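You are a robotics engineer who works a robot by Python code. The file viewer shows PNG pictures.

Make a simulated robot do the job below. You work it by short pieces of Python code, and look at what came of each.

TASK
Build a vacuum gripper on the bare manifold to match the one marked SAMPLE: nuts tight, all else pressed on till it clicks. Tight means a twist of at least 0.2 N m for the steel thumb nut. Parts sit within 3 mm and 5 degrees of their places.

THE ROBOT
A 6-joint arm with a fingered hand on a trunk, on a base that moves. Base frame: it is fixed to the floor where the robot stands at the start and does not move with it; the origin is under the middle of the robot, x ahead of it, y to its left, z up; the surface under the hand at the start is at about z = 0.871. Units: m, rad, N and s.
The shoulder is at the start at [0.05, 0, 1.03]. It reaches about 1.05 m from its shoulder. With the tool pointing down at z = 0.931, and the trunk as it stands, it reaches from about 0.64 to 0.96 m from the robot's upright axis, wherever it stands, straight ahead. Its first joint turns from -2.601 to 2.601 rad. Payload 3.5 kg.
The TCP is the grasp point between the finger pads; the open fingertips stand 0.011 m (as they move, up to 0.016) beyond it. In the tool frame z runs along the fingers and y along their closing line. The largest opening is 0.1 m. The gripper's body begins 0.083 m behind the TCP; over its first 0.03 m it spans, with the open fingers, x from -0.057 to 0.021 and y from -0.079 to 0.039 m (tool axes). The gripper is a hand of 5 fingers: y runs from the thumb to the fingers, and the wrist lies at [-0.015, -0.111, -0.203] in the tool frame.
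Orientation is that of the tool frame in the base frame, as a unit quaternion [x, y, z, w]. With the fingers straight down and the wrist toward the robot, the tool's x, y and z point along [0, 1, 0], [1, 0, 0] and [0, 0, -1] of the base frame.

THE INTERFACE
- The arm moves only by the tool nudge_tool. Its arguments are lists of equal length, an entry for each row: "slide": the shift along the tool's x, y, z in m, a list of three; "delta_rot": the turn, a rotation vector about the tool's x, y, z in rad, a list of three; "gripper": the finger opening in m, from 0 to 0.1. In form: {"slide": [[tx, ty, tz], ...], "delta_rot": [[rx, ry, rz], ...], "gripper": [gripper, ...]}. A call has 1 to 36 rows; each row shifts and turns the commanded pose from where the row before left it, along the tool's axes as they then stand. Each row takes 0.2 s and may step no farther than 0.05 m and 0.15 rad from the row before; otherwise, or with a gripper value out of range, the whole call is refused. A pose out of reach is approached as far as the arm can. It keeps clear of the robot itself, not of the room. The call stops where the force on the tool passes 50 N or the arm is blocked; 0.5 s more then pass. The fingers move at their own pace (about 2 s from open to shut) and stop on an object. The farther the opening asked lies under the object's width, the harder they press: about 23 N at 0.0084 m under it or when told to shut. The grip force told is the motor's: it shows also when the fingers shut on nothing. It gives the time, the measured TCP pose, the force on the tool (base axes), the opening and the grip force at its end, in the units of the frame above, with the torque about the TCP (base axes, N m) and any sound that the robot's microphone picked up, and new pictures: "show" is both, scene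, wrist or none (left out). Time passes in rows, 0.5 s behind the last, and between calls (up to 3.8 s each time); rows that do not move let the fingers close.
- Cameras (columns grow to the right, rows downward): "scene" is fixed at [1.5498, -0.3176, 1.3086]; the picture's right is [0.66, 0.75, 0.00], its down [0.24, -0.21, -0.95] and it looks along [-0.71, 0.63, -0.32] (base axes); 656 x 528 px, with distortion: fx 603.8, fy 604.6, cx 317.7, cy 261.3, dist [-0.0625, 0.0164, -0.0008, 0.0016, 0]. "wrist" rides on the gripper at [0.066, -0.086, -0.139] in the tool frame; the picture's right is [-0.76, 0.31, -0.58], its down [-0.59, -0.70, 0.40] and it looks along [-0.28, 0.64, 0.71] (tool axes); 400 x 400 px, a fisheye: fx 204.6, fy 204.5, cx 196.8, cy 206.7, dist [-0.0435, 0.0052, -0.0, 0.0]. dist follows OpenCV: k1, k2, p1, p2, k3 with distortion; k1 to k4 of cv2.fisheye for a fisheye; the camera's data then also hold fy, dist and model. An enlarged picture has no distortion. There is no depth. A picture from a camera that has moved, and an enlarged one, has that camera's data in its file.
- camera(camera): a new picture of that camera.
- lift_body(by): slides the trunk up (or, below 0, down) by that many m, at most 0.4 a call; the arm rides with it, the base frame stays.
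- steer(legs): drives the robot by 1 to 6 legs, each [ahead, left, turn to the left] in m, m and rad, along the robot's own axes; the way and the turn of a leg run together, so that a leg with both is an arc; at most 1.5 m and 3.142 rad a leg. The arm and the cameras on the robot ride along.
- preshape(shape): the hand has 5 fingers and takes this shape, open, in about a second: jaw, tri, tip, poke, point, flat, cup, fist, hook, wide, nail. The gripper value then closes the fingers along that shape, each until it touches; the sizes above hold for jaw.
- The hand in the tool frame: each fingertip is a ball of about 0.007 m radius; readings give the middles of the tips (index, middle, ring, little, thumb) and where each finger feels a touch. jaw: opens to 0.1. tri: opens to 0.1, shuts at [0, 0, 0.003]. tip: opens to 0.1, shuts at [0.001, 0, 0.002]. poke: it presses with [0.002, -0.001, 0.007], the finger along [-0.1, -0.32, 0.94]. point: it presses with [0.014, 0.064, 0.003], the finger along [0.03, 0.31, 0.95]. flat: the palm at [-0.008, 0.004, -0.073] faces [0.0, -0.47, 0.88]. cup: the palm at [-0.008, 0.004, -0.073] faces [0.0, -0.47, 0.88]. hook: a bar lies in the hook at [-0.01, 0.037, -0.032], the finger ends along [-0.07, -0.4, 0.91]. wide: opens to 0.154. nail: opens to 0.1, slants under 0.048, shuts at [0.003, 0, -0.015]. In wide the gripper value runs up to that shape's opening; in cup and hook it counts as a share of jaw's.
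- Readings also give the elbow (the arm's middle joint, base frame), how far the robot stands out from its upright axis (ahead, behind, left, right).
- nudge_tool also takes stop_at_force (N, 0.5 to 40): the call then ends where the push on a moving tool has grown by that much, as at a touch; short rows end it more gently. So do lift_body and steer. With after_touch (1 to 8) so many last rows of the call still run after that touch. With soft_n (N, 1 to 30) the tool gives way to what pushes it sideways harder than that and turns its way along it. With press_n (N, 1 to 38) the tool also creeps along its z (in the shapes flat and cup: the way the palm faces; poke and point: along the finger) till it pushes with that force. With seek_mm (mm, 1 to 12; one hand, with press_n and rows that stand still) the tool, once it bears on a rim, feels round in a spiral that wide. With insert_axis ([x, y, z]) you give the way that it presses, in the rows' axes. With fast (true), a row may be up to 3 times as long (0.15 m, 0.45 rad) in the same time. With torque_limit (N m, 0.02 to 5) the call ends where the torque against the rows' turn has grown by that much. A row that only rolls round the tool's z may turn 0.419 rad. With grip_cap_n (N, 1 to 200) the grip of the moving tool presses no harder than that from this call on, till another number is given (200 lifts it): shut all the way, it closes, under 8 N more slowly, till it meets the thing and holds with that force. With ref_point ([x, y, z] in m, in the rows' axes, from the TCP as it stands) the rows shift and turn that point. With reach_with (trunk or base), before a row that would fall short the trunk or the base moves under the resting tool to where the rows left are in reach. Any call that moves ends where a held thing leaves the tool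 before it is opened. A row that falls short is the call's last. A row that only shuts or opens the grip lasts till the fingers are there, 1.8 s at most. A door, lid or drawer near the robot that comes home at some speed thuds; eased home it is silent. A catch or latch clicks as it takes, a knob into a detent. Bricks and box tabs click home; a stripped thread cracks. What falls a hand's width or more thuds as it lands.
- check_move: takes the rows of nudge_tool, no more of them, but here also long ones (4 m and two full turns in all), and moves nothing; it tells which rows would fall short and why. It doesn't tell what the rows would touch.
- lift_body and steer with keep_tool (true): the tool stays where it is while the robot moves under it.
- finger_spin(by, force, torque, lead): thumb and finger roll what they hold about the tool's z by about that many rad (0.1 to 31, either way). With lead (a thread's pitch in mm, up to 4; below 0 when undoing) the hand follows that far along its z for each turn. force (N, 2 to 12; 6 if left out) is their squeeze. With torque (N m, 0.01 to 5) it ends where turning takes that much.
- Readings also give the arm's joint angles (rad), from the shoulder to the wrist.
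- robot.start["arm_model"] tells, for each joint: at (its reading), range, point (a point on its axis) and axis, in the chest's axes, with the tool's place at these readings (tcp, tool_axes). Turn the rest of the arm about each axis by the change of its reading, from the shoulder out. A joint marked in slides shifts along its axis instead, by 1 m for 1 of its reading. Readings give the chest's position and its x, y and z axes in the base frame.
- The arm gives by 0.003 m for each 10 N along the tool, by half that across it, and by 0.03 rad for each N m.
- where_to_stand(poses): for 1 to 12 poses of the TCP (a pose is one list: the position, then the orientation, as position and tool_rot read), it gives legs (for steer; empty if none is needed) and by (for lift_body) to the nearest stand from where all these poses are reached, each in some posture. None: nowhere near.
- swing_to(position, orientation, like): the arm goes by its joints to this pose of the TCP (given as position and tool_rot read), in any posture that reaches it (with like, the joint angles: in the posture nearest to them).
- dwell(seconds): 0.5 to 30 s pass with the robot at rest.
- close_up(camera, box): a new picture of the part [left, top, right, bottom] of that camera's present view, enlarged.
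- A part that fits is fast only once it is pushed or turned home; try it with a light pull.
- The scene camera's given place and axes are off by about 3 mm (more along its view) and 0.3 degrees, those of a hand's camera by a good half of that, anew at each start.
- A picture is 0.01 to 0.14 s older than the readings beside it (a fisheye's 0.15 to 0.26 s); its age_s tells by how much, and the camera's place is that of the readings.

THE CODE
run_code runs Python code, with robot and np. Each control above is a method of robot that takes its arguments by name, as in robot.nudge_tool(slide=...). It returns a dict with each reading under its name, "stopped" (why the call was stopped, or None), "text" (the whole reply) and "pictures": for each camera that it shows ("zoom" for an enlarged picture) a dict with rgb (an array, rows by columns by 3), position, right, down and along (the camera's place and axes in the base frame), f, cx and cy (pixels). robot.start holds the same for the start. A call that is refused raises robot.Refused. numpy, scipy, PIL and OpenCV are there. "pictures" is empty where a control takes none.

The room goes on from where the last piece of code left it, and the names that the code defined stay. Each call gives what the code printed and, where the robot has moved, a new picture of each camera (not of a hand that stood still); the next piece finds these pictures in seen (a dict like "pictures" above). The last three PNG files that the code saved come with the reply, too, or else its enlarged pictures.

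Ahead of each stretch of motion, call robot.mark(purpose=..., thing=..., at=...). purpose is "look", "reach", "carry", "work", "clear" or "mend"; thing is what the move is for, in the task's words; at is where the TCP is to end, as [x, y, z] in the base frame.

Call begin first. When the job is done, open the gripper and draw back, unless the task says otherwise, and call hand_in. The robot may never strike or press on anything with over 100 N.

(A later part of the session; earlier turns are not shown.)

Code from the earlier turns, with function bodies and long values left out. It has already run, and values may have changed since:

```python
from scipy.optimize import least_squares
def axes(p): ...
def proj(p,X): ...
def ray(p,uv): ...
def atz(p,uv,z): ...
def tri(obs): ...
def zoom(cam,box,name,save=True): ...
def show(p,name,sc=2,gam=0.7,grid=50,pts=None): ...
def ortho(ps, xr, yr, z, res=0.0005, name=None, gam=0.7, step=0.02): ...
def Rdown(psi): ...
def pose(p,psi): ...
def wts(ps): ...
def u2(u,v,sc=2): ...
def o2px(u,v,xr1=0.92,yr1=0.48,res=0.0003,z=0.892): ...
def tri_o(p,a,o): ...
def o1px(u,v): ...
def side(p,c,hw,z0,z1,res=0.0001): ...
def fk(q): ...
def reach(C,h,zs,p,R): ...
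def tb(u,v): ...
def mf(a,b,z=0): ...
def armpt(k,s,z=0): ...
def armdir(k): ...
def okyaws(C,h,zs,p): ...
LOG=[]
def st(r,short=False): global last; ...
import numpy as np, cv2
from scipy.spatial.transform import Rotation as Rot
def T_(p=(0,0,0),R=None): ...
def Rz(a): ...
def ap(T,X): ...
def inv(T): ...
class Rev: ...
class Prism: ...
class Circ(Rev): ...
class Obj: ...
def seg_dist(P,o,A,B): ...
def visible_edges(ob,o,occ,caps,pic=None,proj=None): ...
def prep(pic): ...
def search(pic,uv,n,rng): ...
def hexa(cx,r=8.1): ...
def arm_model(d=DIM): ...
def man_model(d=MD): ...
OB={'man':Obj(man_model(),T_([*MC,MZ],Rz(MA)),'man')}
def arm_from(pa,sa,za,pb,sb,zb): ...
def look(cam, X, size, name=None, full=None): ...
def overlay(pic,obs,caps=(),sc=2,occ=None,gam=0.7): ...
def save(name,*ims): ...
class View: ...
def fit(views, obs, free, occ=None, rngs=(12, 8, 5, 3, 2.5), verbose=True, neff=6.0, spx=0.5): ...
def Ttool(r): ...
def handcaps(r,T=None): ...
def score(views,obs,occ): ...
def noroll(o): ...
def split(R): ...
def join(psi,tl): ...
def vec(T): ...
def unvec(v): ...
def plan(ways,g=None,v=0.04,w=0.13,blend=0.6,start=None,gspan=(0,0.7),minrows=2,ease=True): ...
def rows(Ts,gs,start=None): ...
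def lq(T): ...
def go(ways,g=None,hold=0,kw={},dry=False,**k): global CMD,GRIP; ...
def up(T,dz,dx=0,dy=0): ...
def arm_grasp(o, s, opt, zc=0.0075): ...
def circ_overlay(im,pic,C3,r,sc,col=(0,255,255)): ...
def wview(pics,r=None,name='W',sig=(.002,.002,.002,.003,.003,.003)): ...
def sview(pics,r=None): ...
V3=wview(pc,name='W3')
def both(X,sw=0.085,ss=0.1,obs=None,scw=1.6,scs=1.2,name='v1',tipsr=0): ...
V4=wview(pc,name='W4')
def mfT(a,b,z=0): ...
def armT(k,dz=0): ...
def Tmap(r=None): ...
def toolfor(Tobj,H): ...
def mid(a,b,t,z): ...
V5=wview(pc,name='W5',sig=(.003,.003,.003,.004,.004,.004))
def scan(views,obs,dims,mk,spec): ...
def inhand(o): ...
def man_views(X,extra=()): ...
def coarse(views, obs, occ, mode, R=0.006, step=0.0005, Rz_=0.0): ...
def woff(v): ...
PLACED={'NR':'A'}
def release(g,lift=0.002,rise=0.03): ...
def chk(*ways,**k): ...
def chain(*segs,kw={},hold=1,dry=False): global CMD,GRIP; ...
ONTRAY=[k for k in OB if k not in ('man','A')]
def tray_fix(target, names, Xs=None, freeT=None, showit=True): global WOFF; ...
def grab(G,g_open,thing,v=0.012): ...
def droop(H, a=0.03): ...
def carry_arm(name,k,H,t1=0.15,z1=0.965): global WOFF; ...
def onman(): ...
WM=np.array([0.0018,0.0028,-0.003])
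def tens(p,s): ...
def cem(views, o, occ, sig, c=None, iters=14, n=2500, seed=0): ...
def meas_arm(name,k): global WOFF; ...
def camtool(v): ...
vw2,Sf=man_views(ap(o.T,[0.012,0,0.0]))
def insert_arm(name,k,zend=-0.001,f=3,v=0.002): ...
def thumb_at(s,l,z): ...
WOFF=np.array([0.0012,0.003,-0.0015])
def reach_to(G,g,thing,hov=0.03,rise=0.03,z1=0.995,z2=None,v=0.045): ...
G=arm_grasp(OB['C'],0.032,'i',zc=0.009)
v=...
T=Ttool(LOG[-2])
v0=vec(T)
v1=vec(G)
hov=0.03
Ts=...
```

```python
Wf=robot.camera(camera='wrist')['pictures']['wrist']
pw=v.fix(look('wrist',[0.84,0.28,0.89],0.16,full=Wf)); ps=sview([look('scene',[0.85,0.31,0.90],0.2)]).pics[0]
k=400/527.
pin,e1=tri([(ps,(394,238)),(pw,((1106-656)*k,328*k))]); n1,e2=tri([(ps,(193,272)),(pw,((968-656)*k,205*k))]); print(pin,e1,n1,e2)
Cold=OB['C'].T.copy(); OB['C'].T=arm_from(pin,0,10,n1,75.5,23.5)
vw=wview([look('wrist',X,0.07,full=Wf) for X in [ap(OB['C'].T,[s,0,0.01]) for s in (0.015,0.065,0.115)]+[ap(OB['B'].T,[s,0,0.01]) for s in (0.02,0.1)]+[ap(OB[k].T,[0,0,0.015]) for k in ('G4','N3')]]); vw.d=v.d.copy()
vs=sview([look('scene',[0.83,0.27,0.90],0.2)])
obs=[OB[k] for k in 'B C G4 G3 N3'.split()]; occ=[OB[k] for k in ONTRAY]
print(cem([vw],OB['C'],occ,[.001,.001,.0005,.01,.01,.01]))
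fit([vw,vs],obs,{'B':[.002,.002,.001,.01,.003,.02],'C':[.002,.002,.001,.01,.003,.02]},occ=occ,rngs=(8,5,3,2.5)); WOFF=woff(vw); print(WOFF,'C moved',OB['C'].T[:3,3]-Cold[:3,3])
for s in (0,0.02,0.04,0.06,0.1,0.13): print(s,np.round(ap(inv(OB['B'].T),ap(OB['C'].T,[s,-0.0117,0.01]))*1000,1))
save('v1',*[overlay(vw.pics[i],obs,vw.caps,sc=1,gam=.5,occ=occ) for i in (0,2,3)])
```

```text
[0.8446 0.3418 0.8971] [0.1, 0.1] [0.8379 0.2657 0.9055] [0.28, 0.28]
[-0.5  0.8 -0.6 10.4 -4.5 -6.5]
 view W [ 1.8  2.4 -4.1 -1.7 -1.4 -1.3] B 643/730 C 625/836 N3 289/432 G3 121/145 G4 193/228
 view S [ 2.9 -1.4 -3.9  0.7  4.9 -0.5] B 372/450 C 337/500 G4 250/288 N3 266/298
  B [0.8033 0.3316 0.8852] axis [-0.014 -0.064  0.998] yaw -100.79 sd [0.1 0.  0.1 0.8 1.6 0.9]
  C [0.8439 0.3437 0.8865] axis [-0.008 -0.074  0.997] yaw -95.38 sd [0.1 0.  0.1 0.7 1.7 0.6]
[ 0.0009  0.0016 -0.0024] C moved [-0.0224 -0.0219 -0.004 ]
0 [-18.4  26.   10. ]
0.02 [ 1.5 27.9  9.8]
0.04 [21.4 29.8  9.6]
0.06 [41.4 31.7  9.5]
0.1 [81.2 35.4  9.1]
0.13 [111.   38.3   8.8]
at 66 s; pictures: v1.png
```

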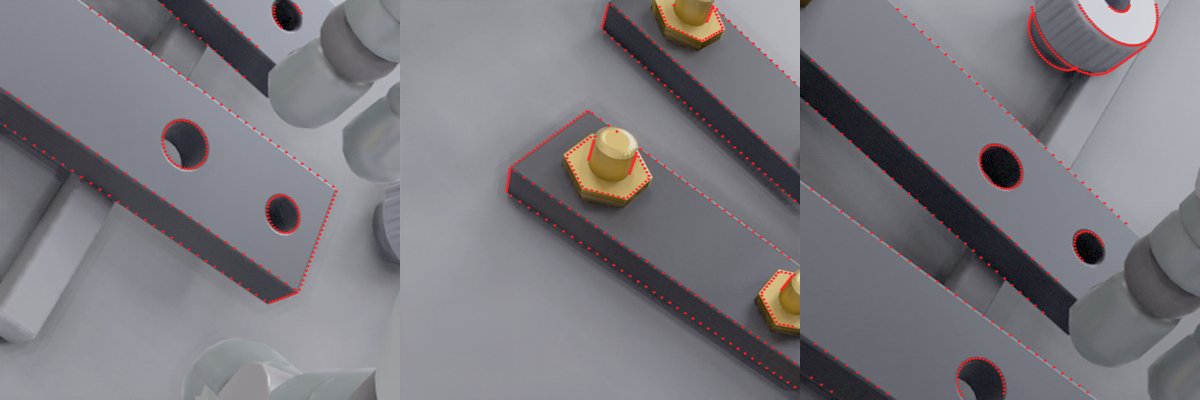

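```python
G=arm_grasp(OB['C'],0.044,'i',zc=0.0093); G[:3,3]-=WOFF; Gs=G@T_([0,-0.0028,0])
robot.mark(purpose='reach',thing='arm',at=[float(x) for x in G[:3,3]])
r=chain(([up(Gs,0.028),up(Gs,0.016)],0.032,dict(v=0.015,blend=0.4)))
v=tray_fix('C',['C','B','G4','N3'],Xs=[ap(OB['C'].T,[0.045,-0.012,0.012]),ap(OB['C'].T,[0.11,0,0.01]),ap(OB['B'].T,[0.1,0,0.01]),ap(OB['N3'].T,[0,0,0.015])])
tips=ap(Tmap(),np.array(last['fingertips'])[[0,1,4]]); print('tips in C frame',np.round(ap(inv(OB['C'].T),tips)*1000,1))
p=v.fix(look('wrist',ap(OB['C'].T,[0.045,0,0.015]),0.08)); save('v1',circ_overlay(overlay(p,[OB['B'],OB['C']],v.caps,sc=2,gam=.5),p,tips,0.007,2))
```

```text
t 67.3 p [0.8418, 0.2957, 0.9139] psi 174.57 z [ 0.0051  0.0776 -0.997 ] F [0.4, -0.1, -0.8] M [0.02, 0.01, -0.01] op 0.0331 gf 0.0 stopped None
   rows 7 err mm [ 0.2 -1.6  0. ] mrad [ 4.1  2.9 -0.9] {}
coarse [ 3.5 -3.5  0. ]
 view W [ 0.7  4.5 -4.3  6.6  6.7  2.9] C 251/410 B 222/382 N3 66/111
WOFF [-1.7  4.4 -1.3]
tips in C frame [[ 51.1 -21.7  26. ]
 [ 32.9 -22.1  25.9]
 [ 41.5  24.4  26.5]]
at 67 s; pictures: scene, wrist, v1.png
```

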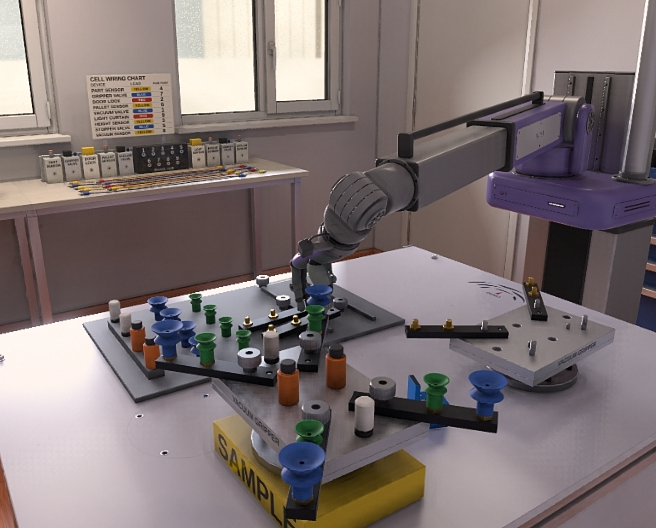

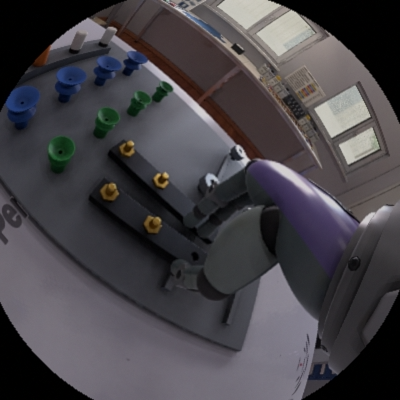

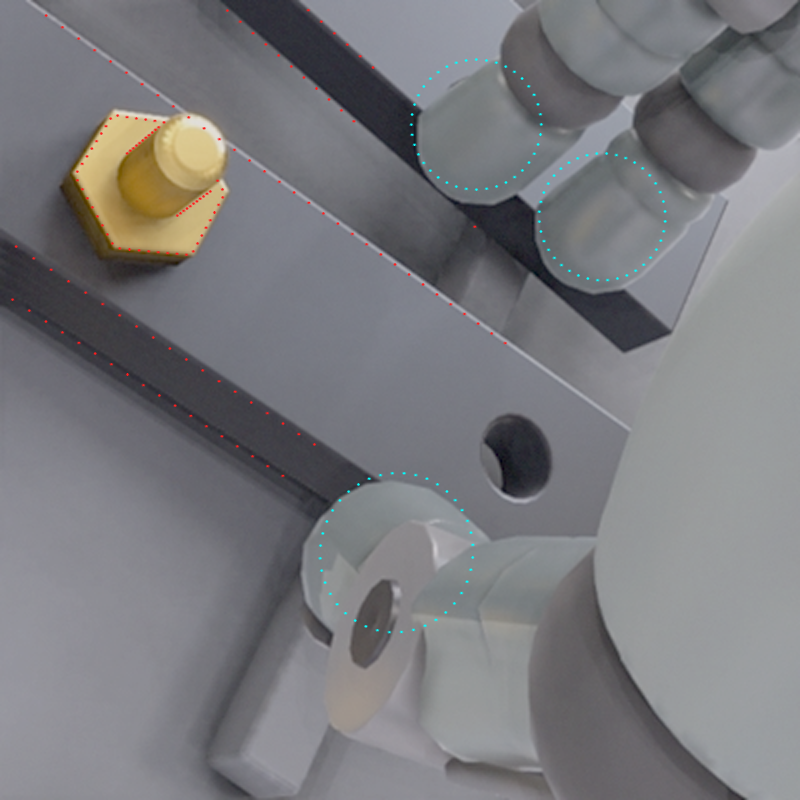

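```python
def camT(p): return T_(np.array(p['position']),axes(p).T)
HE=[(x.T,camT(x.pics[0]),camT(x.raw[0])) for x in (V3,V4,V5,vw2,vw,v)]
def handeye(HE,verbose=True):
    X0=inv(HE[0][0])@HE[0][2]
    def res(q):
        X=X0@T_(q[:3],Rot.from_rotvec(q[3:6]).as_matrix()); out=[]
        for Tr,Tc,_ in HE:
            Tv=Tc@inv(X); out+=list((Tv[:3,3]-Tr[:3,3]-q[6:9])/0.001)+list(Rot.from_matrix(Tv[:3,:3]@Tr[:3,:3].T).as_rotvec()/0.004)
        out+=list((X[:3,3]-[0.0655,-0.0857,-0.1393+0.002])/[0.002,0.002,0.0003]); return np.array(out)
    s=least_squares(res,np.zeros(9),x_scale=1e-3); X=X0@T_(s.x[:3],Rot.from_rotvec(s.x[3:6]).as_matrix())
    if verbose: print('cam in tool',X[:3,3],'W',s.x[6:9]); print(np.round(s.fun[:-3].reshape(-1,6)*[1,1,1,4,4,4],1))
    return X,s.x[6:9]
XC,W_=handeye(HE)
print([np.round((inv(a)@c)[:3,3]*1000,1) for a,b,c in HE])
Tv=camT(v.pics[0])@inv(XC); print(Tv[:3,3]-Ttool(last)[:3,3])
tips=ap(Tv,np.array(last['fingertips'])[[0,1,4]]); print('tips in C frame',np.round(ap(inv(OB['C'].T),tips)*1000,1))
save('v1',circ_overlay(overlay(p,[OB['B'],OB['C']],v.caps,sc=2,gam=.5),p,tips,0.0075,2))
```

```text
cam in tool [ 0.0651 -0.0864 -0.1373] W [ 0.0014  0.0027 -0.0018]
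[[-0.8 -0.3  0.3  2.2 -2.9 -0.1]
 [-1.3  0.1  1.   5.6  2.8 -0.3]
 [ 0.3  0.1 -0.  -1.3  4.2 -2.3]
 [ 2.7 -0.7 -0.9 -5.  -2.1 -0.4]
 [ 0.6 -1.7 -0.6 -1.  -0.5  0.5]
 [-1.6  2.5  0.1  2.7  8.9  3.5]]
[array([  64.8,  -85.7, -139.7]), array([  64. ,  -84.7, -139.6]), array([  65.4,  -85.3, -140.8]), array([  67.1,  -84.9, -140.5]), array([  66.1,  -86.7, -139.3]), array([  64.3,  -86.9, -139. ])]
[-0.0002  0.0052 -0.0016]
tips in C frame [[ 50.3 -20.3  25.7]
 [ 32.1 -20.8  25.7]
 [ 40.6  25.8  25.8]]
at 67 s; pictures: v1.png
```

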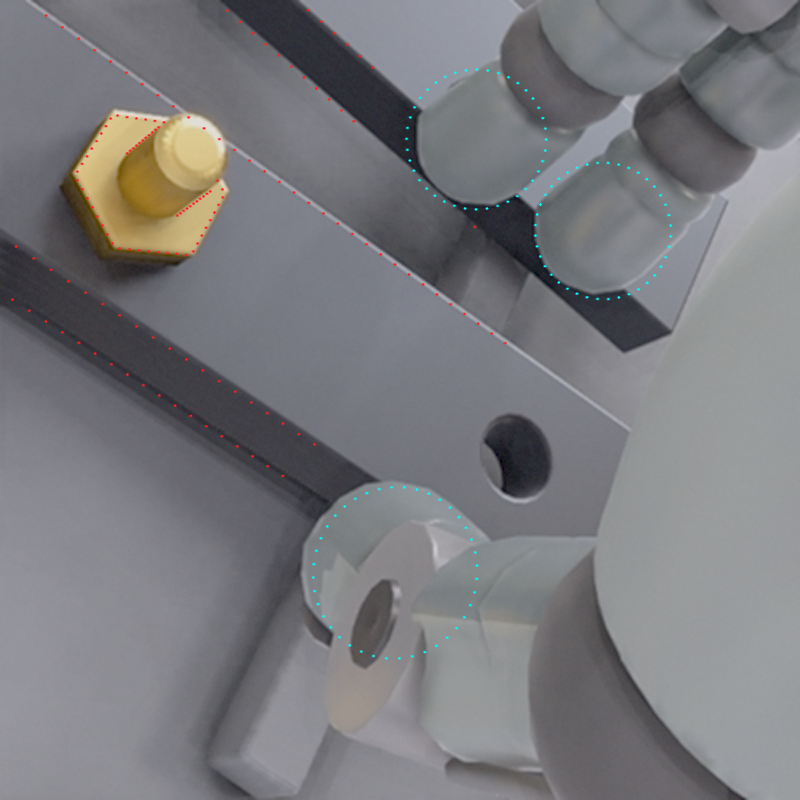

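```python
def Tvis(v): return camT(v.pics[0])@inv(XC)
def woff(v): return Tvis(v)[:3,3]-v.T[:3,3]
def wview(pics,r=None,name='W',sig=(.003,.003,.003,.005,.005,.005)):
    r=r or last; T=Tmap(r); v=View(pics,sig,handcaps(r,T),name); Tc=T@XC; Tr=camT(pics[0])
    v.d=np.r_[Tc[:3,3]-Tr[:3,3],Rot.from_matrix(Tc[:3,:3]@Tr[:3,:3].T).as_rotvec()]; v.d0=v.d.copy(); v.T=Ttool(r); v.r=r; return v
def note_he(v): HE.append((v.T,camT(v.pics[0]),camT(v.raw[0])))
WOFF=woff(v)
G=arm_grasp(OB['C'],0.043,'i',zc=0.0093); G[:3,3]-=WOFF; Gs=G@T_([0,-0.0026,0])
robot.mark(purpose='reach',thing='arm',at=[float(x) for x in G[:3,3]])
r=chain(([Gs],None,dict(v=0.004)),hold=0,kw=dict(stop_at_force=6))
if not r['stopped']:
    T=Ttool(last)@T_([0,0.0026,0])
    r=chain(([T],0.025,dict(minrows=1)),([T],0.0,dict(minrows=1)),hold=0); print(r['fingertips'])
```

```text
t 68.9 p [0.8435, 0.296, 0.8979] psi 174.65 z [ 0.0048  0.0719 -0.9974] F [-2.1, -0.3, 2.4] M [0.01, 0.09, 0.02] op 0.0332 gf 0.1 stopped None
   rows 7 err mm [1.  1.3 0.7] mrad [-1.6  3.1  0.6] {'touch': [None, [-0.0107, 0.0249, 0.0117], None, None, None]}
t 70.2 p [0.8407, 0.2963, 0.8987] psi 174.65 z [ 0.0077  0.0746 -0.9972] F [-1.6, -0.2, 3.5] M [0.02, 0.08, 0.03] op 0.0202 gf 22.2 stopped None
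   rows 2 err mm [-0.2  0.1  0.8] mrad [ 2.7 -3.  -0.1] {'touch': [[0.0083, 0.0123, 0.0038], [-0.0087, 0.013, 0.0073], None, None, [0.0002, -0.0127, 0.0034]]}
[[0.0078, 0.0175, 0.004], [-0.0095, 0.0163, 0.0043], [-0.0246, -0.0173, -0.0419], [-0.033, -0.0156, -0.0494], [0.0001, -0.0185, 0.0028]]
at 70 s; pictures: scene, wrist
```

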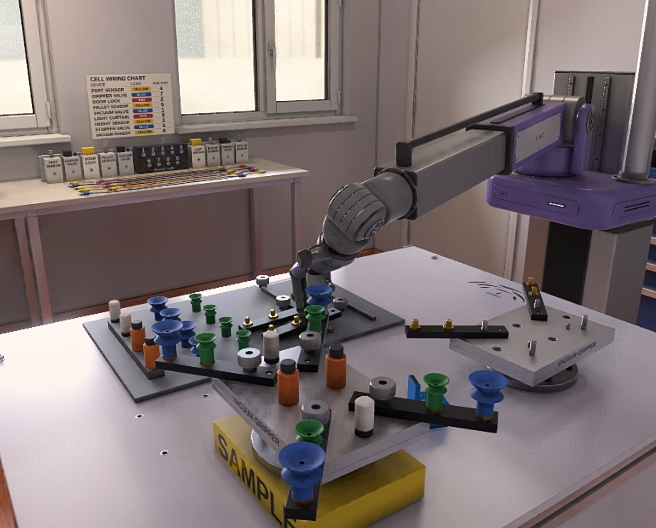

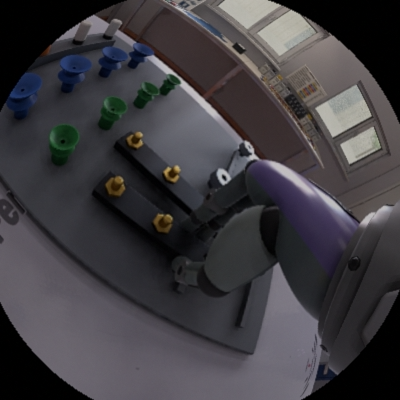

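```python
def carry_arm(name,k,H,bow=0.0):
    global WOFF
    WOFF=WM.copy(); Tp=toolfor(armT(k,0.028),H); T=Ttool(last); v0=vec(T); v1=vec(Tp)
    robot.mark(purpose='carry',thing='arm',at=[float(x) for x in toolfor(armT(k),H)[:3,3]])
    r=chain(([up(T,0.035),up(mid(v0,v1,0.12,0.975),0,0,bow*0.6),up(mid(v0,v1,0.5,1.005),0,0,bow),mid(v0,v1,0.97,1.005),Tp],None,dict(v=0.03,w=0.11)))
    OB[name].T=Tmap()@H; ONTRAY.remove(name)
def meas_arm(name,k):
    global WOFF
    o=OB[name]; H0=inhand(o); outer=(H0[0,0]>0); Tm=Tmap()
    vw,Sf=man_views(ap(o.T,[0.06 if outer else 0.012,0,0.0]),extra=[ap(o.T,[0.115,0,0.01])] if outer else []); vs=sview([look('scene',ap(o.T,[0.06,0,0]),0.19,full=Sf)]); fixed=onman(); occ=fixed+[o]
    coarse([vw],fixed,occ,'cam',R=0.005)
    fit([vw],fixed,{},occ=occ,rngs=(8,5,3),verbose=False); WOFF=woff(vw); o.T=Tmap()@H0
    print('cem',cem([vw,vs],o,occ,[.0015,.0015,.0015,.025,.025,.025],c=Tmap()[:3,3]))
    fit([vw,vs],occ,{name:[.003,.003,.003,.03,.03,.03]},rngs=(6,4,2.5,2.5)); WOFF=woff(vw); note_he(vw); print('WOFF',np.round(WOFF*1000,1))
    E=inv(armT(k))@o.T; print('holes',np.round(ap(E,[[0,0,0],[0.0234,0,0]])*1000-[[0,0,0],[23.4,0,0]],2).tolist(),'deg',np.round(np.rad2deg(Rot.from_matrix(E[:3,:3]).as_rotvec()),2))
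    save('v1',overlay(vw.pics[0],occ,vw.caps,sc=1.3,gam=.5),overlay(vs.pics[0],occ,vs.caps,sc=1)); return vw,vs
WM=np.array([0.0025,0.003,-0.0025])
H=droop(inv(Tmap())@OB['C'].T,0.02); print(H)
carry_arm('C','FR',H,bow=0.04)
vw,vs=meas_arm('C','FR')
```

```text
[[ 0.9998  0.0004  0.0189 -0.0417]
 [ 0.0004 -1.      0.0003  0.0006]
 [ 0.0189 -0.0003 -0.9998  0.0129]
 [ 0.      0.      0.      1.    ]]
t 74.3 p [1.2062, 0.3654, 0.9718] psi -144.16 z [ 0.0097 -0.0207 -0.9997] F [-0.3, 0.2, -1.8] M [0.03, 0.02, 0.0] op 0.0154 gf 22.9 stopped None
   rows 19 err mm [-0.3 -0.4 -2.4] mrad [-5.1  1.2  0.3] {'touch': [[0.0082, 0.0119, 0.004], [-0.0106, 0.0113, 0.0046], None, None, [0.0003, -0.0116, 0.0033]]}
cem [ -0.8   3.2  -0.2   8.4  -7.7 -28.9]
 view W [ 4.9  2.8 -4.2 11.9  4.7 -1.3] man 508/782 C 222/358 D 860/946
 view S [ 2.9 -1.4 -3.9  0.7  4.9 -0.5] man 338/445 A 166/172 D 180/229 C 322/423
  C [1.1847 0.4053 0.9574] axis [-0.004 -0.001  1.   ] yaw -55.88 sd [0.1 0.1 0.1 1.7 2.5 0.6]
WOFF [ 3.4  2.8 -0.4]
holes [[-2.45, 2.22, 27.42], [-2.46, 1.53, 27.45]] deg [ 0.22 -0.07 -1.68]
at 74 s; pictures: scene, wrist, v1.png
```

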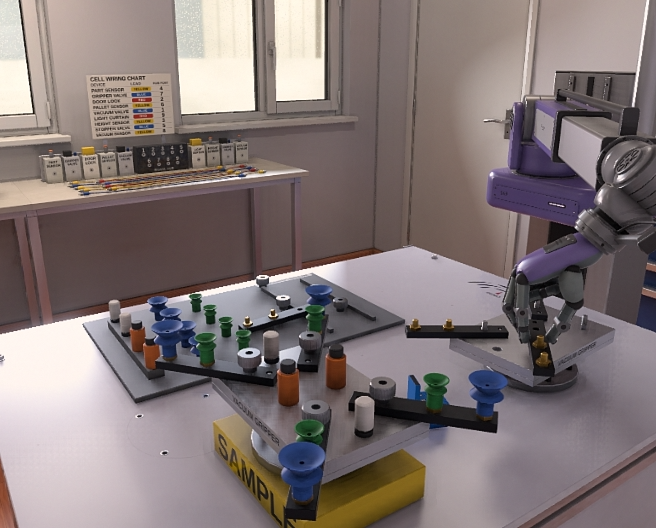

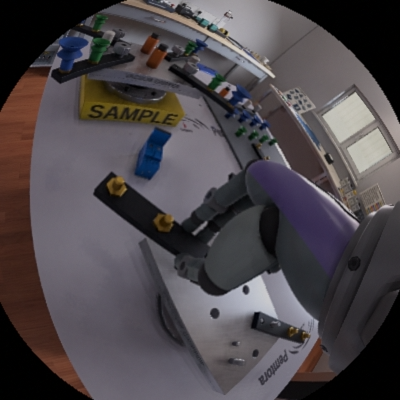

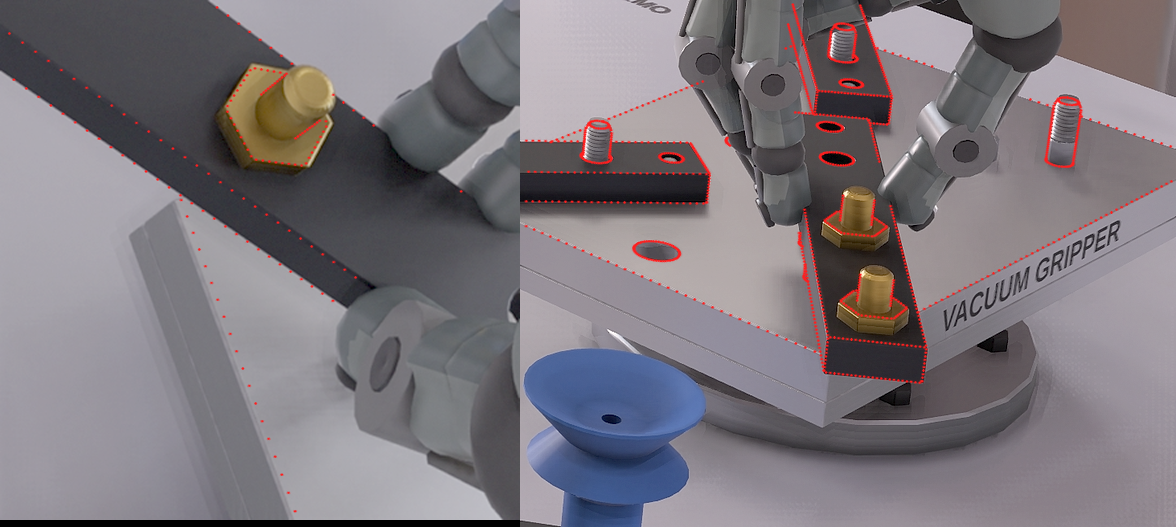

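```python
def align_arm(name,k,z=0.0232):
    Hh=inhand(OB[name]); robot.mark(purpose='carry',thing='arm',at=[float(x) for x in toolfor(armT(k),Hh)[:3,3]])
    r=chain(([toolfor(armT(k,z),Hh)],None,dict(v=0.003,w=0.02,minrows=2)),hold=0)
    OB[name].T=Tmap()@Hh; return meas_arm(name,k)
vw,vs=align_arm('C','FR')
```

```text
t 75.4 p [1.2086, 0.3639, 0.9677] psi -142.57 z [ 0.0099 -0.016  -0.9998] F [-0.5, 0.6, -1.1] M [0.01, 0.02, 0.04] op 0.0154 gf 23.4 stopped None
   rows 4 err mm [1.6 1.  0.2] mrad [ 5.7 -3.5 -1.7] {'touch': [[0.008, 0.0122, 0.0046], [-0.0102, 0.0108, 0.0038], None, None, [0.0, -0.0119, 0.0027]]}
cem [ 0.1  0.1  1.2 -2.5  3.2  0.5]
 view W [ 3.3  3.6 -3.3  4.9 -2.9  1.6] man 595/763 C 278/370 D 904/943
 view S [ 2.9 -1.4 -3.9  0.7  4.9 -0.5] man 311/435 A 161/167 D 181/225 C 350/417
  C [1.1852 0.403  0.9537] axis [-0.017 -0.019  1.   ] yaw -54.38 sd [0.1 0.1 0.1 1.7 2.3 0.5]
WOFF [ 2.4  2.4 -1. ]
holes [[-0.3, 1.35, 23.79], [-0.3, 1.28, 23.66]] deg [ 1.45  0.31 -0.18]
at 75 s; pictures: scene, wrist, v1.png
```

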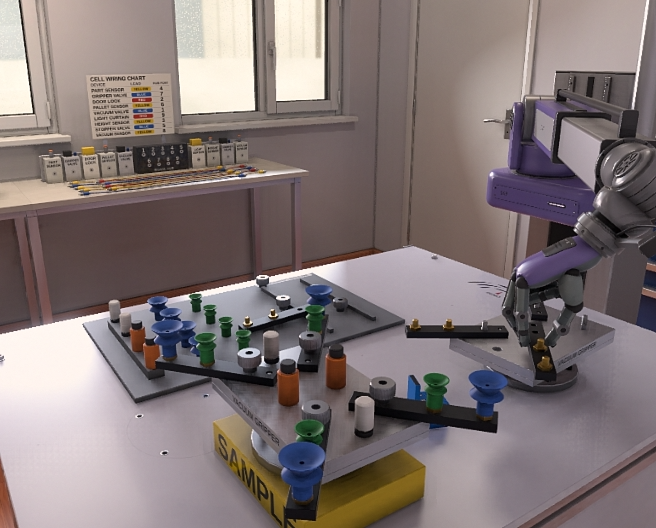

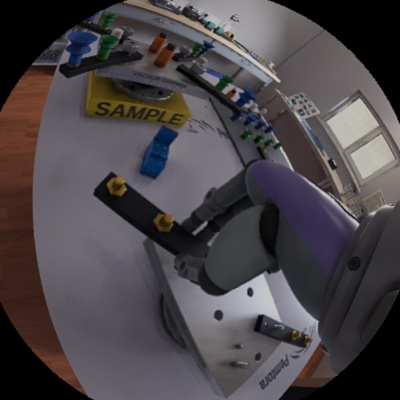

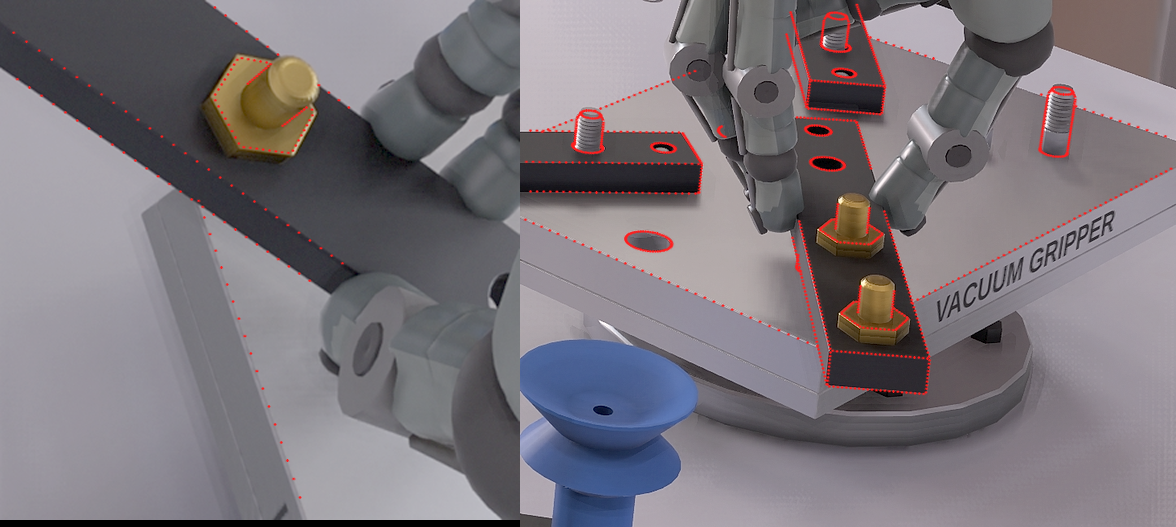

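```python
OB['C'].T=OB['C'].T@T_([0,0,0.01])@T_(R=Rot.from_rotvec([-0.011,0,0]).as_matrix())@T_([0,0,-0.01])
vw,vs=align_arm('C','FR',z=0.0226)
```

```text
t 76.1 p [1.205, 0.3635, 0.9675] psi -142.12 z [ 0.0012 -0.0295 -0.9996] F [0.0, -0.2, -0.8] M [0.02, 0.0, 0.03] op 0.0154 gf 22.8 stopped None
   rows 2 err mm [-3.   0.3  0.7] mrad [-0.8  0.6  4.7] {'touch': [[0.0084, 0.012, 0.0047], [-0.0103, 0.0114, 0.0042], None, None, [-0.0003, -0.0114, 0.0037]]}
cem [ -0.6  -0.3  -0.6 -13.6   9.2  -2.4]
 view W [  1.8   2.7  -1.9  10.  -11.2  -8.6] man 596/775 C 301/393 D 910/971
 view S [ 2.9 -1.4 -3.9  0.7  4.9 -0.5] man 296/410 A 170/176 D 187/248 C 335/420
  C [1.1837 0.4017 0.952 ] axis [-0.013 -0.006  1.   ] yaw -54.14 sd [0.1 0.1 0.1 1.6 2.2 0.5]
WOFF [ 5.1  2.  -1.7]
holes [[-0.1, -0.62, 22.0], [-0.1, -0.6, 22.06]] deg [ 0.82 -0.16  0.06]
at 76 s; pictures: scene, wrist, v1.png
```

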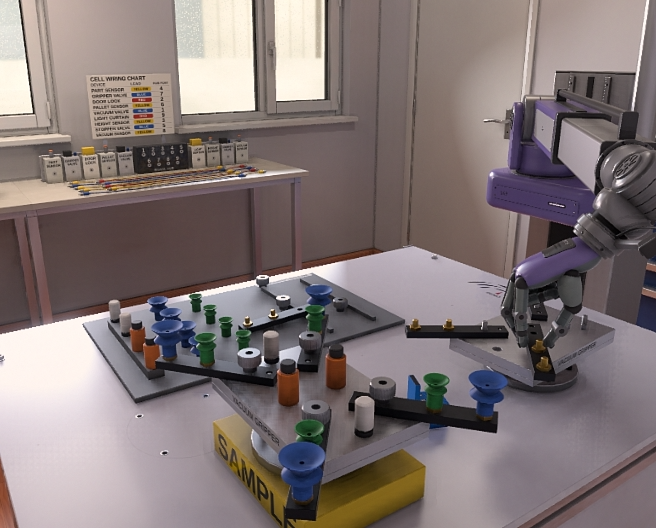

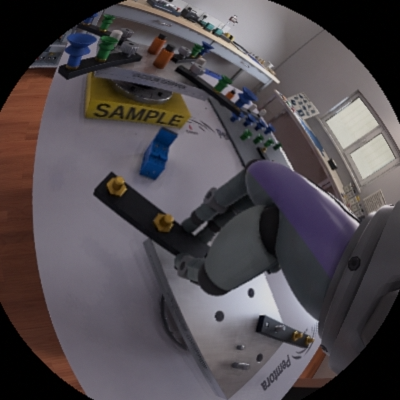

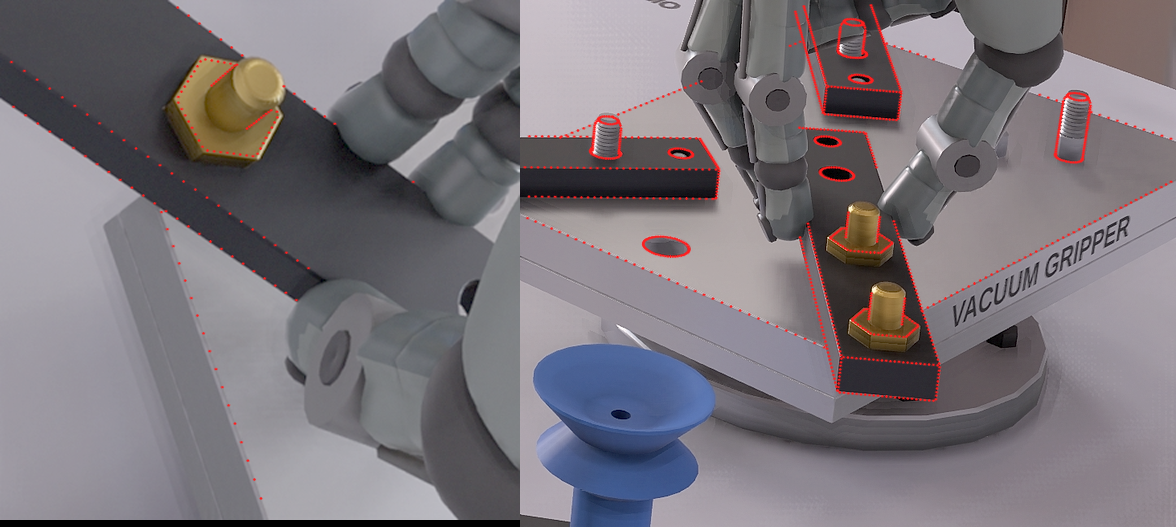

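```python
def lower_arm(name,k,extra=0.0012,f=4,lat=0.4):
    E=inv(armT(k))@OB[name].T; h=ap(E,[0.0234,0,0]); d=armT(k)[:3,:3]@np.array([-(h[0]-0.0234)*lat,-h[1]*lat,-h[2]-extra]); T=Ttool(last); Hh=inhand(OB[name])
    robot.mark(purpose='carry',thing='arm',at=[float(x) for x in T[:3,3]+d])
    r=chain(([up(T,-0.001,d[0],d[1]),up(T,d[2],d[0],d[1])],None,dict(v=0.002,blend=0.2)),hold=0,kw=dict(stop_at_force=f))
    OB[name].T=Tmap()@Hh; return meas_arm(name,k)
vw,vs=lower_arm('C','FR')
```

```text
t 79.1 p [1.2072, 0.3625, 0.946] psi -142.12 z [ 0.0012 -0.0295 -0.9996] F [0.2, 0.1, 1.4] M [0.11, -0.01, 0.01] op 0.0155 gf 23.1 stopped None
   rows 14 err mm [ 2.  -1.1  1.8] mrad [-0.  0.  0.] {'touch': [[0.009, 0.012, 0.0035], [-0.0106, 0.0103, 0.0042], None, None, [-0.0013, -0.013, 0.0032]]}
cem [  1.    0.8   0.9 -16.6  44.3  23.3]
 view W [ 2.9  2.6 -3.6  5.1 -4.7 -0.8] C 283/364 man 567/724 D 909/1010
 view S [ 2.9 -1.4 -3.9  0.7  4.9 -0.5] man 287/368 A 111/156 D 42/75 C 329/382
  C [1.1841 0.4012 0.9309] axis [ 0.012 -0.006  1.   ] yaw -52.95 sd [0.1 0.1 0.1 1.7 2.3 0.6]
WOFF [ 3.5  2.4 -2.4]
holes [[0.52, -0.59, 0.97], [0.51, -0.08, 0.68]] deg [-0.35  0.71  1.25]
at 79 s; pictures: scene, wrist, v1.png
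```

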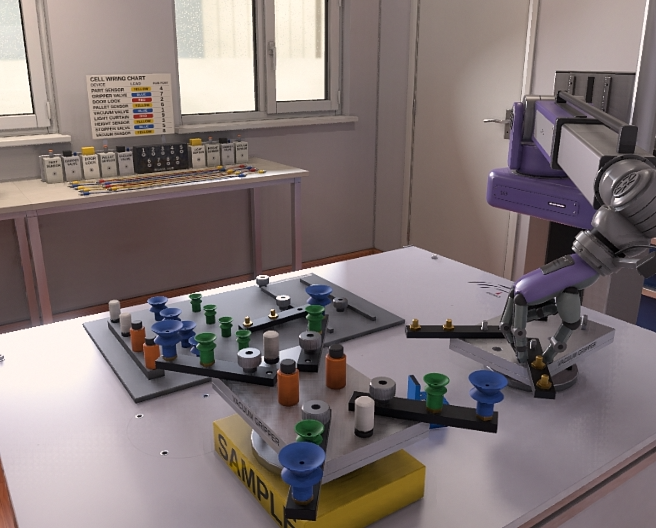

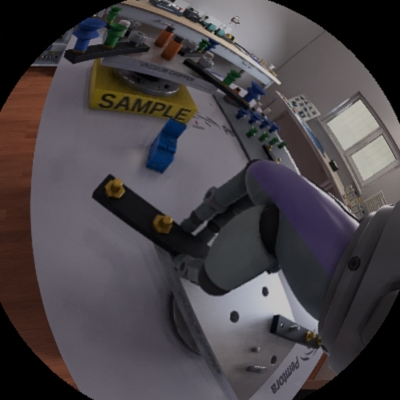

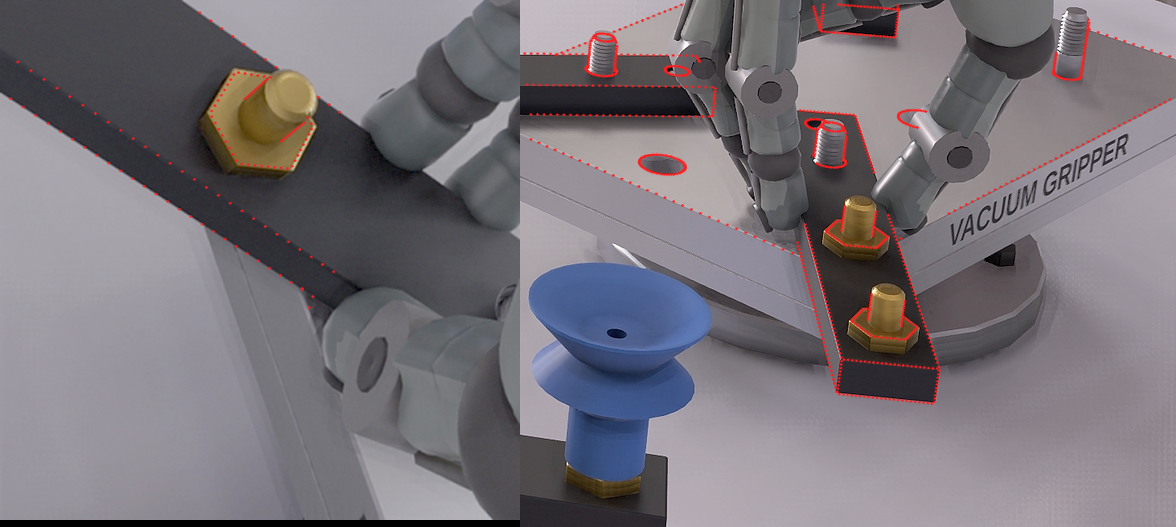

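```python
T=Ttool(last); robot.mark(purpose='work',thing='arm',at=[float(x) for x in up(T,-0.0015)[:3,3]])
r=chain(([up(T,-0.0015)],None,dict(minrows=1)),hold=1)
T=Ttool(last); robot.mark(purpose='clear',thing='arm',at=[float(x) for x in up(T,0.03)[:3,3]])
r=chain(([up(T,0.0015)],0.022,dict(minrows=1)),([up(T,0.0015)],0.036,dict(minrows=1)),hold=0)
OB['C'].T=armT('FR',0.0003); vw,vs=meas_arm('C','FR')
vs=sview([look('scene',ap(OB['B'].T,[0.06,0,0.01]),0.19)]); fit([vs],[OB['B']],{'B':[.002,.002,.0002,.002,.002,.02]},occ=[OB[k] for k in ONTRAY],rngs=(8,5,3))
```

```text
t 79.6 p [1.2072, 0.3625, 0.9459] psi -142.12 z [ 0.0012 -0.0295 -0.9996] F [-0.2, 0.2, 4.6] M [0.08, 0.02, -0.01] op 0.0156 gf 22.8 stopped None
   rows 2 err mm [0.  0.  1.4] mrad [0. 0. 0.] {'touch': [[0.0085, 0.0111, 0.0024], [-0.0097, 0.0124, 0.0052], None, None, [0.0003, -0.0143, 0.0044]]}
t 81.3 p [1.2067, 0.3639, 0.9446] psi -141.97 z [ 0.0021 -0.0322 -0.9995] F [0.1, -0.3, -0.2] M [0.0, -0.01, 0.01] op 0.0393 gf 0.1 stopped None
   rows 2 err mm [-0.5  1.4 -2.8] mrad [-2.7 -0.9  2.7] {}
cem [ 1.2  1.  -0.2 -5.7 19.  19.4]
 view W [ 2.8  2.4 -4.7  2.2 -2.1  0.6] man 574/721 C 321/420 D 871/1003
 view S [ 2.9 -1.4 -3.9  0.7  4.9 -0.5] man 297/397 A 84/115 D 14/78 C 429/481
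  C [1.1848 0.4016 0.9302] axis [ 0.004 -0.001  1.   ] yaw -53.13 sd [0.1 0.1 0.1 1.6 2.  0.4]
WOFF [ 3.6  1.5 -2. ]
holes [[0.59, 0.14, 0.25], [0.59, 0.57, 0.18]] deg [-0.15  0.17  1.06]
 view S [ 2.9 -1.4 -3.9  0.7  4.9 -0.5] B 380/465
  B [0.8031 0.3317 0.8852] axis [-0.013 -0.063  0.998] yaw -100.75 sd [0.3 0.3 0.2 1.2 1.7 2.4]
at 81 s; pictures: scene, wrist, v1.png
```

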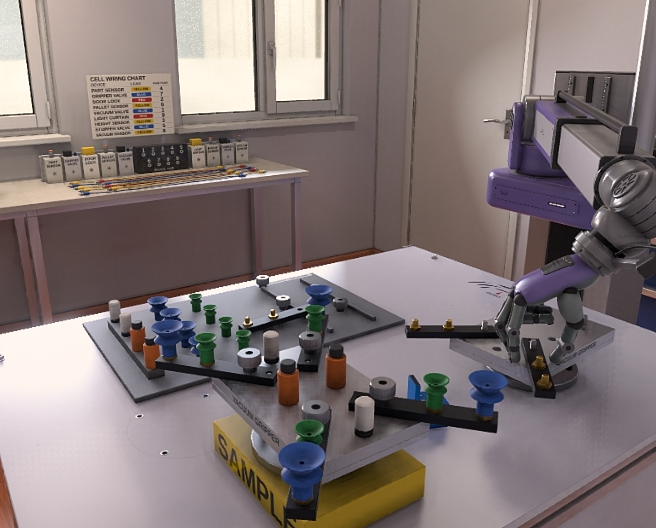

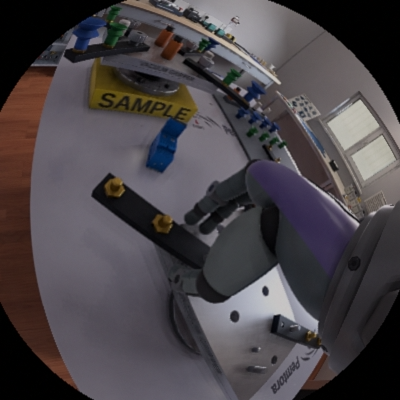

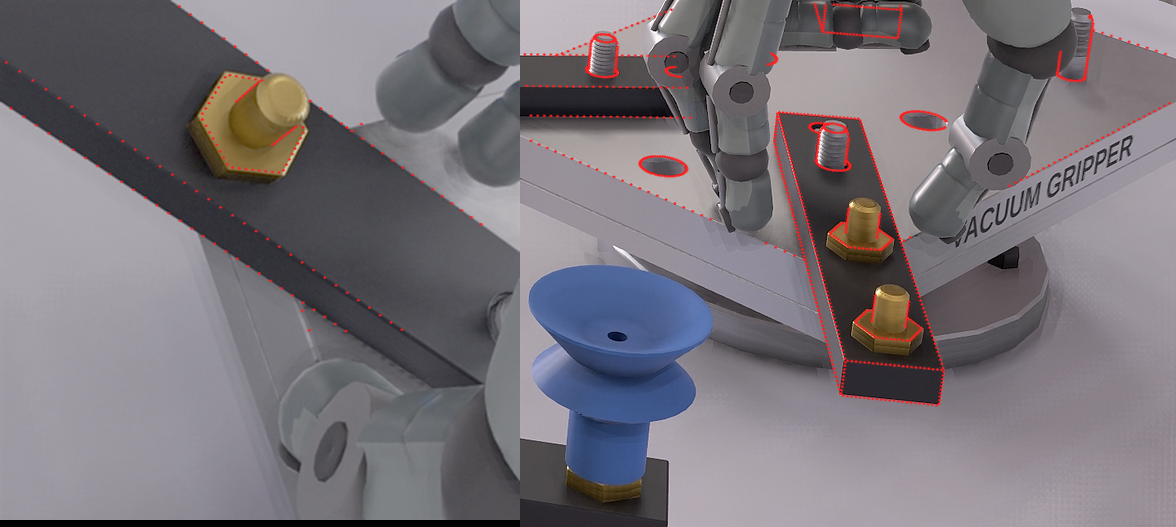

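```python
PLACED['FR']='C'
XC,W_=handeye(HE)
WT=np.array([0.001,0.003,-0.0018]); WOFF=WT.copy()
def reach_to(G,g,thing,hov=0.022,rise=0.035,z1=1.0,v=0.04,bow=0.0,w=0.13):
    T=Ttool(last); v0=vec(T); v1=vec(G); z1=max(z1,T[2,3]+rise+0.01); z2=G[2,3]+hov+0.045
    robot.mark(purpose='reach',thing=thing,at=[float(x) for x in G[:3,3]])
    return chain(([up(T,rise),mid(v0,v1,0.12,z1),up(mid(v0,v1,0.55,z1),0,0,bow),mid(v0,v1,0.96,z2),up(G,hov+0.02),up(G,hov)],g,dict(v=v,w=w,gspan=(0.25,0.75))))
G=arm_grasp(OB['B'],0.040,'i',zc=0.009); G[:3,3]-=WOFF
r=reach_to(G,0.038,'arm')
v=tray_fix('B',['B','G4','G3','G2','N3'],Xs=[ap(OB['B'].T,[0.05,0,0.01]),ap(OB['B'].T,[0.11,0,0.01]),ap(OB['G3'].T,[0,0,0.015]),ap(OB['G4'].T,[0,0,0.015]),ap(OB['G2'].T,[0,0,0.015])]); note_he(v)
```

```text
cam in tool [ 0.0655 -0.0865 -0.1373] W [ 0.0019  0.0023 -0.0015]
[[ -1.6  -0.5   0.2  -0.5  -3.8   0.5]
 [ -2.1  -0.    0.9   2.9   1.9   0.4]
 [  0.1  -0.1  -0.1  -2.4   1.6  -1.6]
 [  1.6  -0.5  -1.   -7.5  -0.7   0.2]
 [ -0.5  -1.   -0.7  -1.7   2.2   1.4]
 [ -2.7   3.2   0.    1.9  11.6   4.4]
 [  0.8   0.4   1.3   8.5   4.9   0.1]
 [ -0.2  -0.    0.6   0.9  -0.2   1.9]
 [  2.6  -0.4  -0.    5.8 -10.3  -7.5]
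 [  0.9  -0.1  -0.8  -0.8  -2.1   2.2]
 [  1.   -0.9  -0.4   0.7  -1.2  -0.3]]
t 84.9 p [0.7923, 0.2897, 0.9193] psi 169.20 z [ 0.0143  0.0611 -0.998 ] F [-1.3, 0.2, 0.3] M [0.01, -0.01, 0.0] op 0.0377 gf 0.1 stopped None
   rows 16 err mm [-2.2  1.   0.9] mrad [-2.  -1.4 -0.9] {}
coarse [-1.  1.  0.]
 view W [ 3.9  1.4 -4.4  9.  -0.4 -3.7] B 396/538 N3 0/4 G3 451/468 G4 194/208 G2 406/442
WOFF [ 2.3  2.  -1.9]
at 85 s; pictures: scene, wrist, v1.png
```

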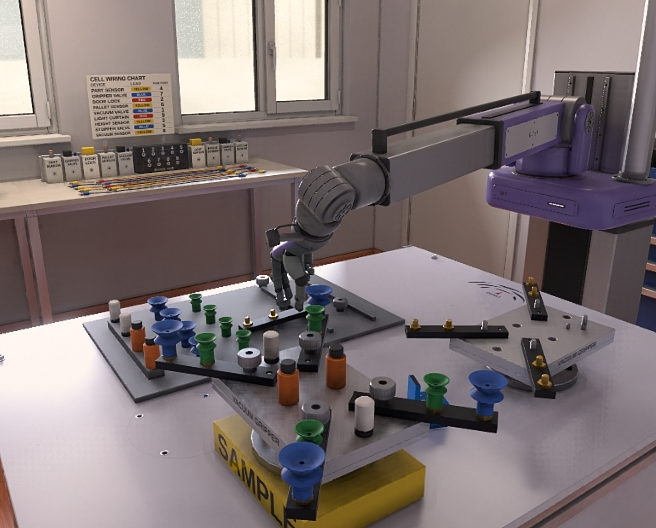

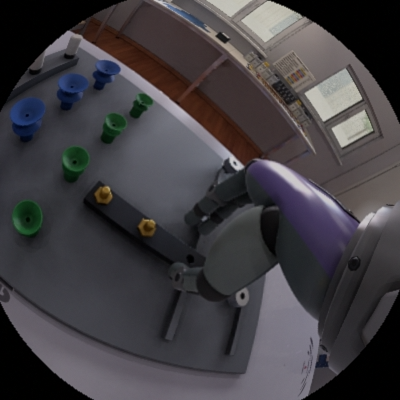

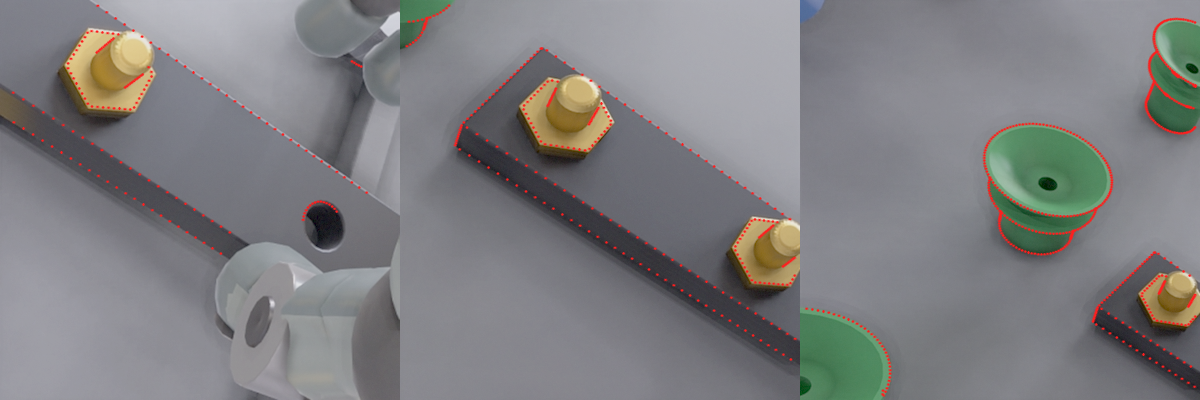

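```python
G=arm_grasp(OB['B'],0.042,'i',zc=0.0096); G[:3,3]-=WOFF
r=grab(G,0.036,'arm',v=0.01); print(r['fingertips'])
tc=r.get('touch')
if tc and all(tc[i] is not None for i in (0,1,4)) and r['opening']>0.012:
    H=droop(inv(Tmap())@OB['B'].T,0.02); H[1,3]=0.0; print(H)
    carry_arm('B','FL',H,bow=0.04)
    vw,vs=meas_arm('B','FL')
```

```text
t 87.4 p [0.7938, 0.288, 0.8964] psi 169.20 z [ 0.0143  0.0611 -0.998 ] F [-0.1, 0.1, 1.1] M [-0.01, 0.02, 0.0] op 0.0201 gf 22.8 stopped None
   rows 6 err mm [ 1.   0.3 -0.5] mrad [-2.  -1.4 -0.9] {'touch': [[0.0086, 0.0119, 0.0046], [-0.0096, 0.0129, 0.004], None, None, [-0.0005, -0.0103, 0.0023]]}
[[0.0091, 0.0169, 0.0035], [-0.0093, 0.0168, 0.0029], [-0.0224, -0.0166, -0.0438], [-0.0331, -0.0169, -0.0516], [-0.0004, -0.0161, 0.0023]]
[[ 0.9998 -0.0008  0.0217 -0.0418]
 [-0.0008 -1.     -0.0019  0.    ]
 [ 0.0217  0.0018 -0.9998  0.0112]
 [ 0.      0.      0.      1.    ]]
t 93.4 p [1.2183, 0.5235, 0.9719] psi -43.84 z [ 0.004   0.0213 -0.9998] F [-0.8, -0.5, -0.4] M [-0.02, 0.04, 0.01] op 0.0177 gf 23.0 stopped None
   rows 29 err mm [ 1.2 -1.7 -0.6] mrad [ 4.3  9.7 -1.9] {'touch': [[0.0085, 0.0121, 0.0036], [-0.0104, 0.0119, 0.0028], None, None, [-0.001, -0.0116, 0.0028]]}
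cem [  0.7  -1.   -2.2 -18.6  17.2 -15.5]
 view W [  5.5   1.3   1.2   9.8  13.  -15.8] man 136/321 B 296/380 A 135/255 D 266/292
 view S [ 2.9 -1.4 -3.9  0.7  4.9 -0.5] man 242/359 D 103/106 C 41/41 B 301/352
  B [1.1938 0.4946 0.9601] axis [0.038 0.    0.999] yaw 45.39 sd [0.1 0.1 0.  1.9 1.8 0.8]
WOFF [4.8 1.5 1. ]
holes [[-0.61, -4.52, 30.17], [-0.62, -4.9, 29.55]] deg [ 1.53  1.51 -0.95]
at 93 s; pictures: scene, wrist, v1.png
```

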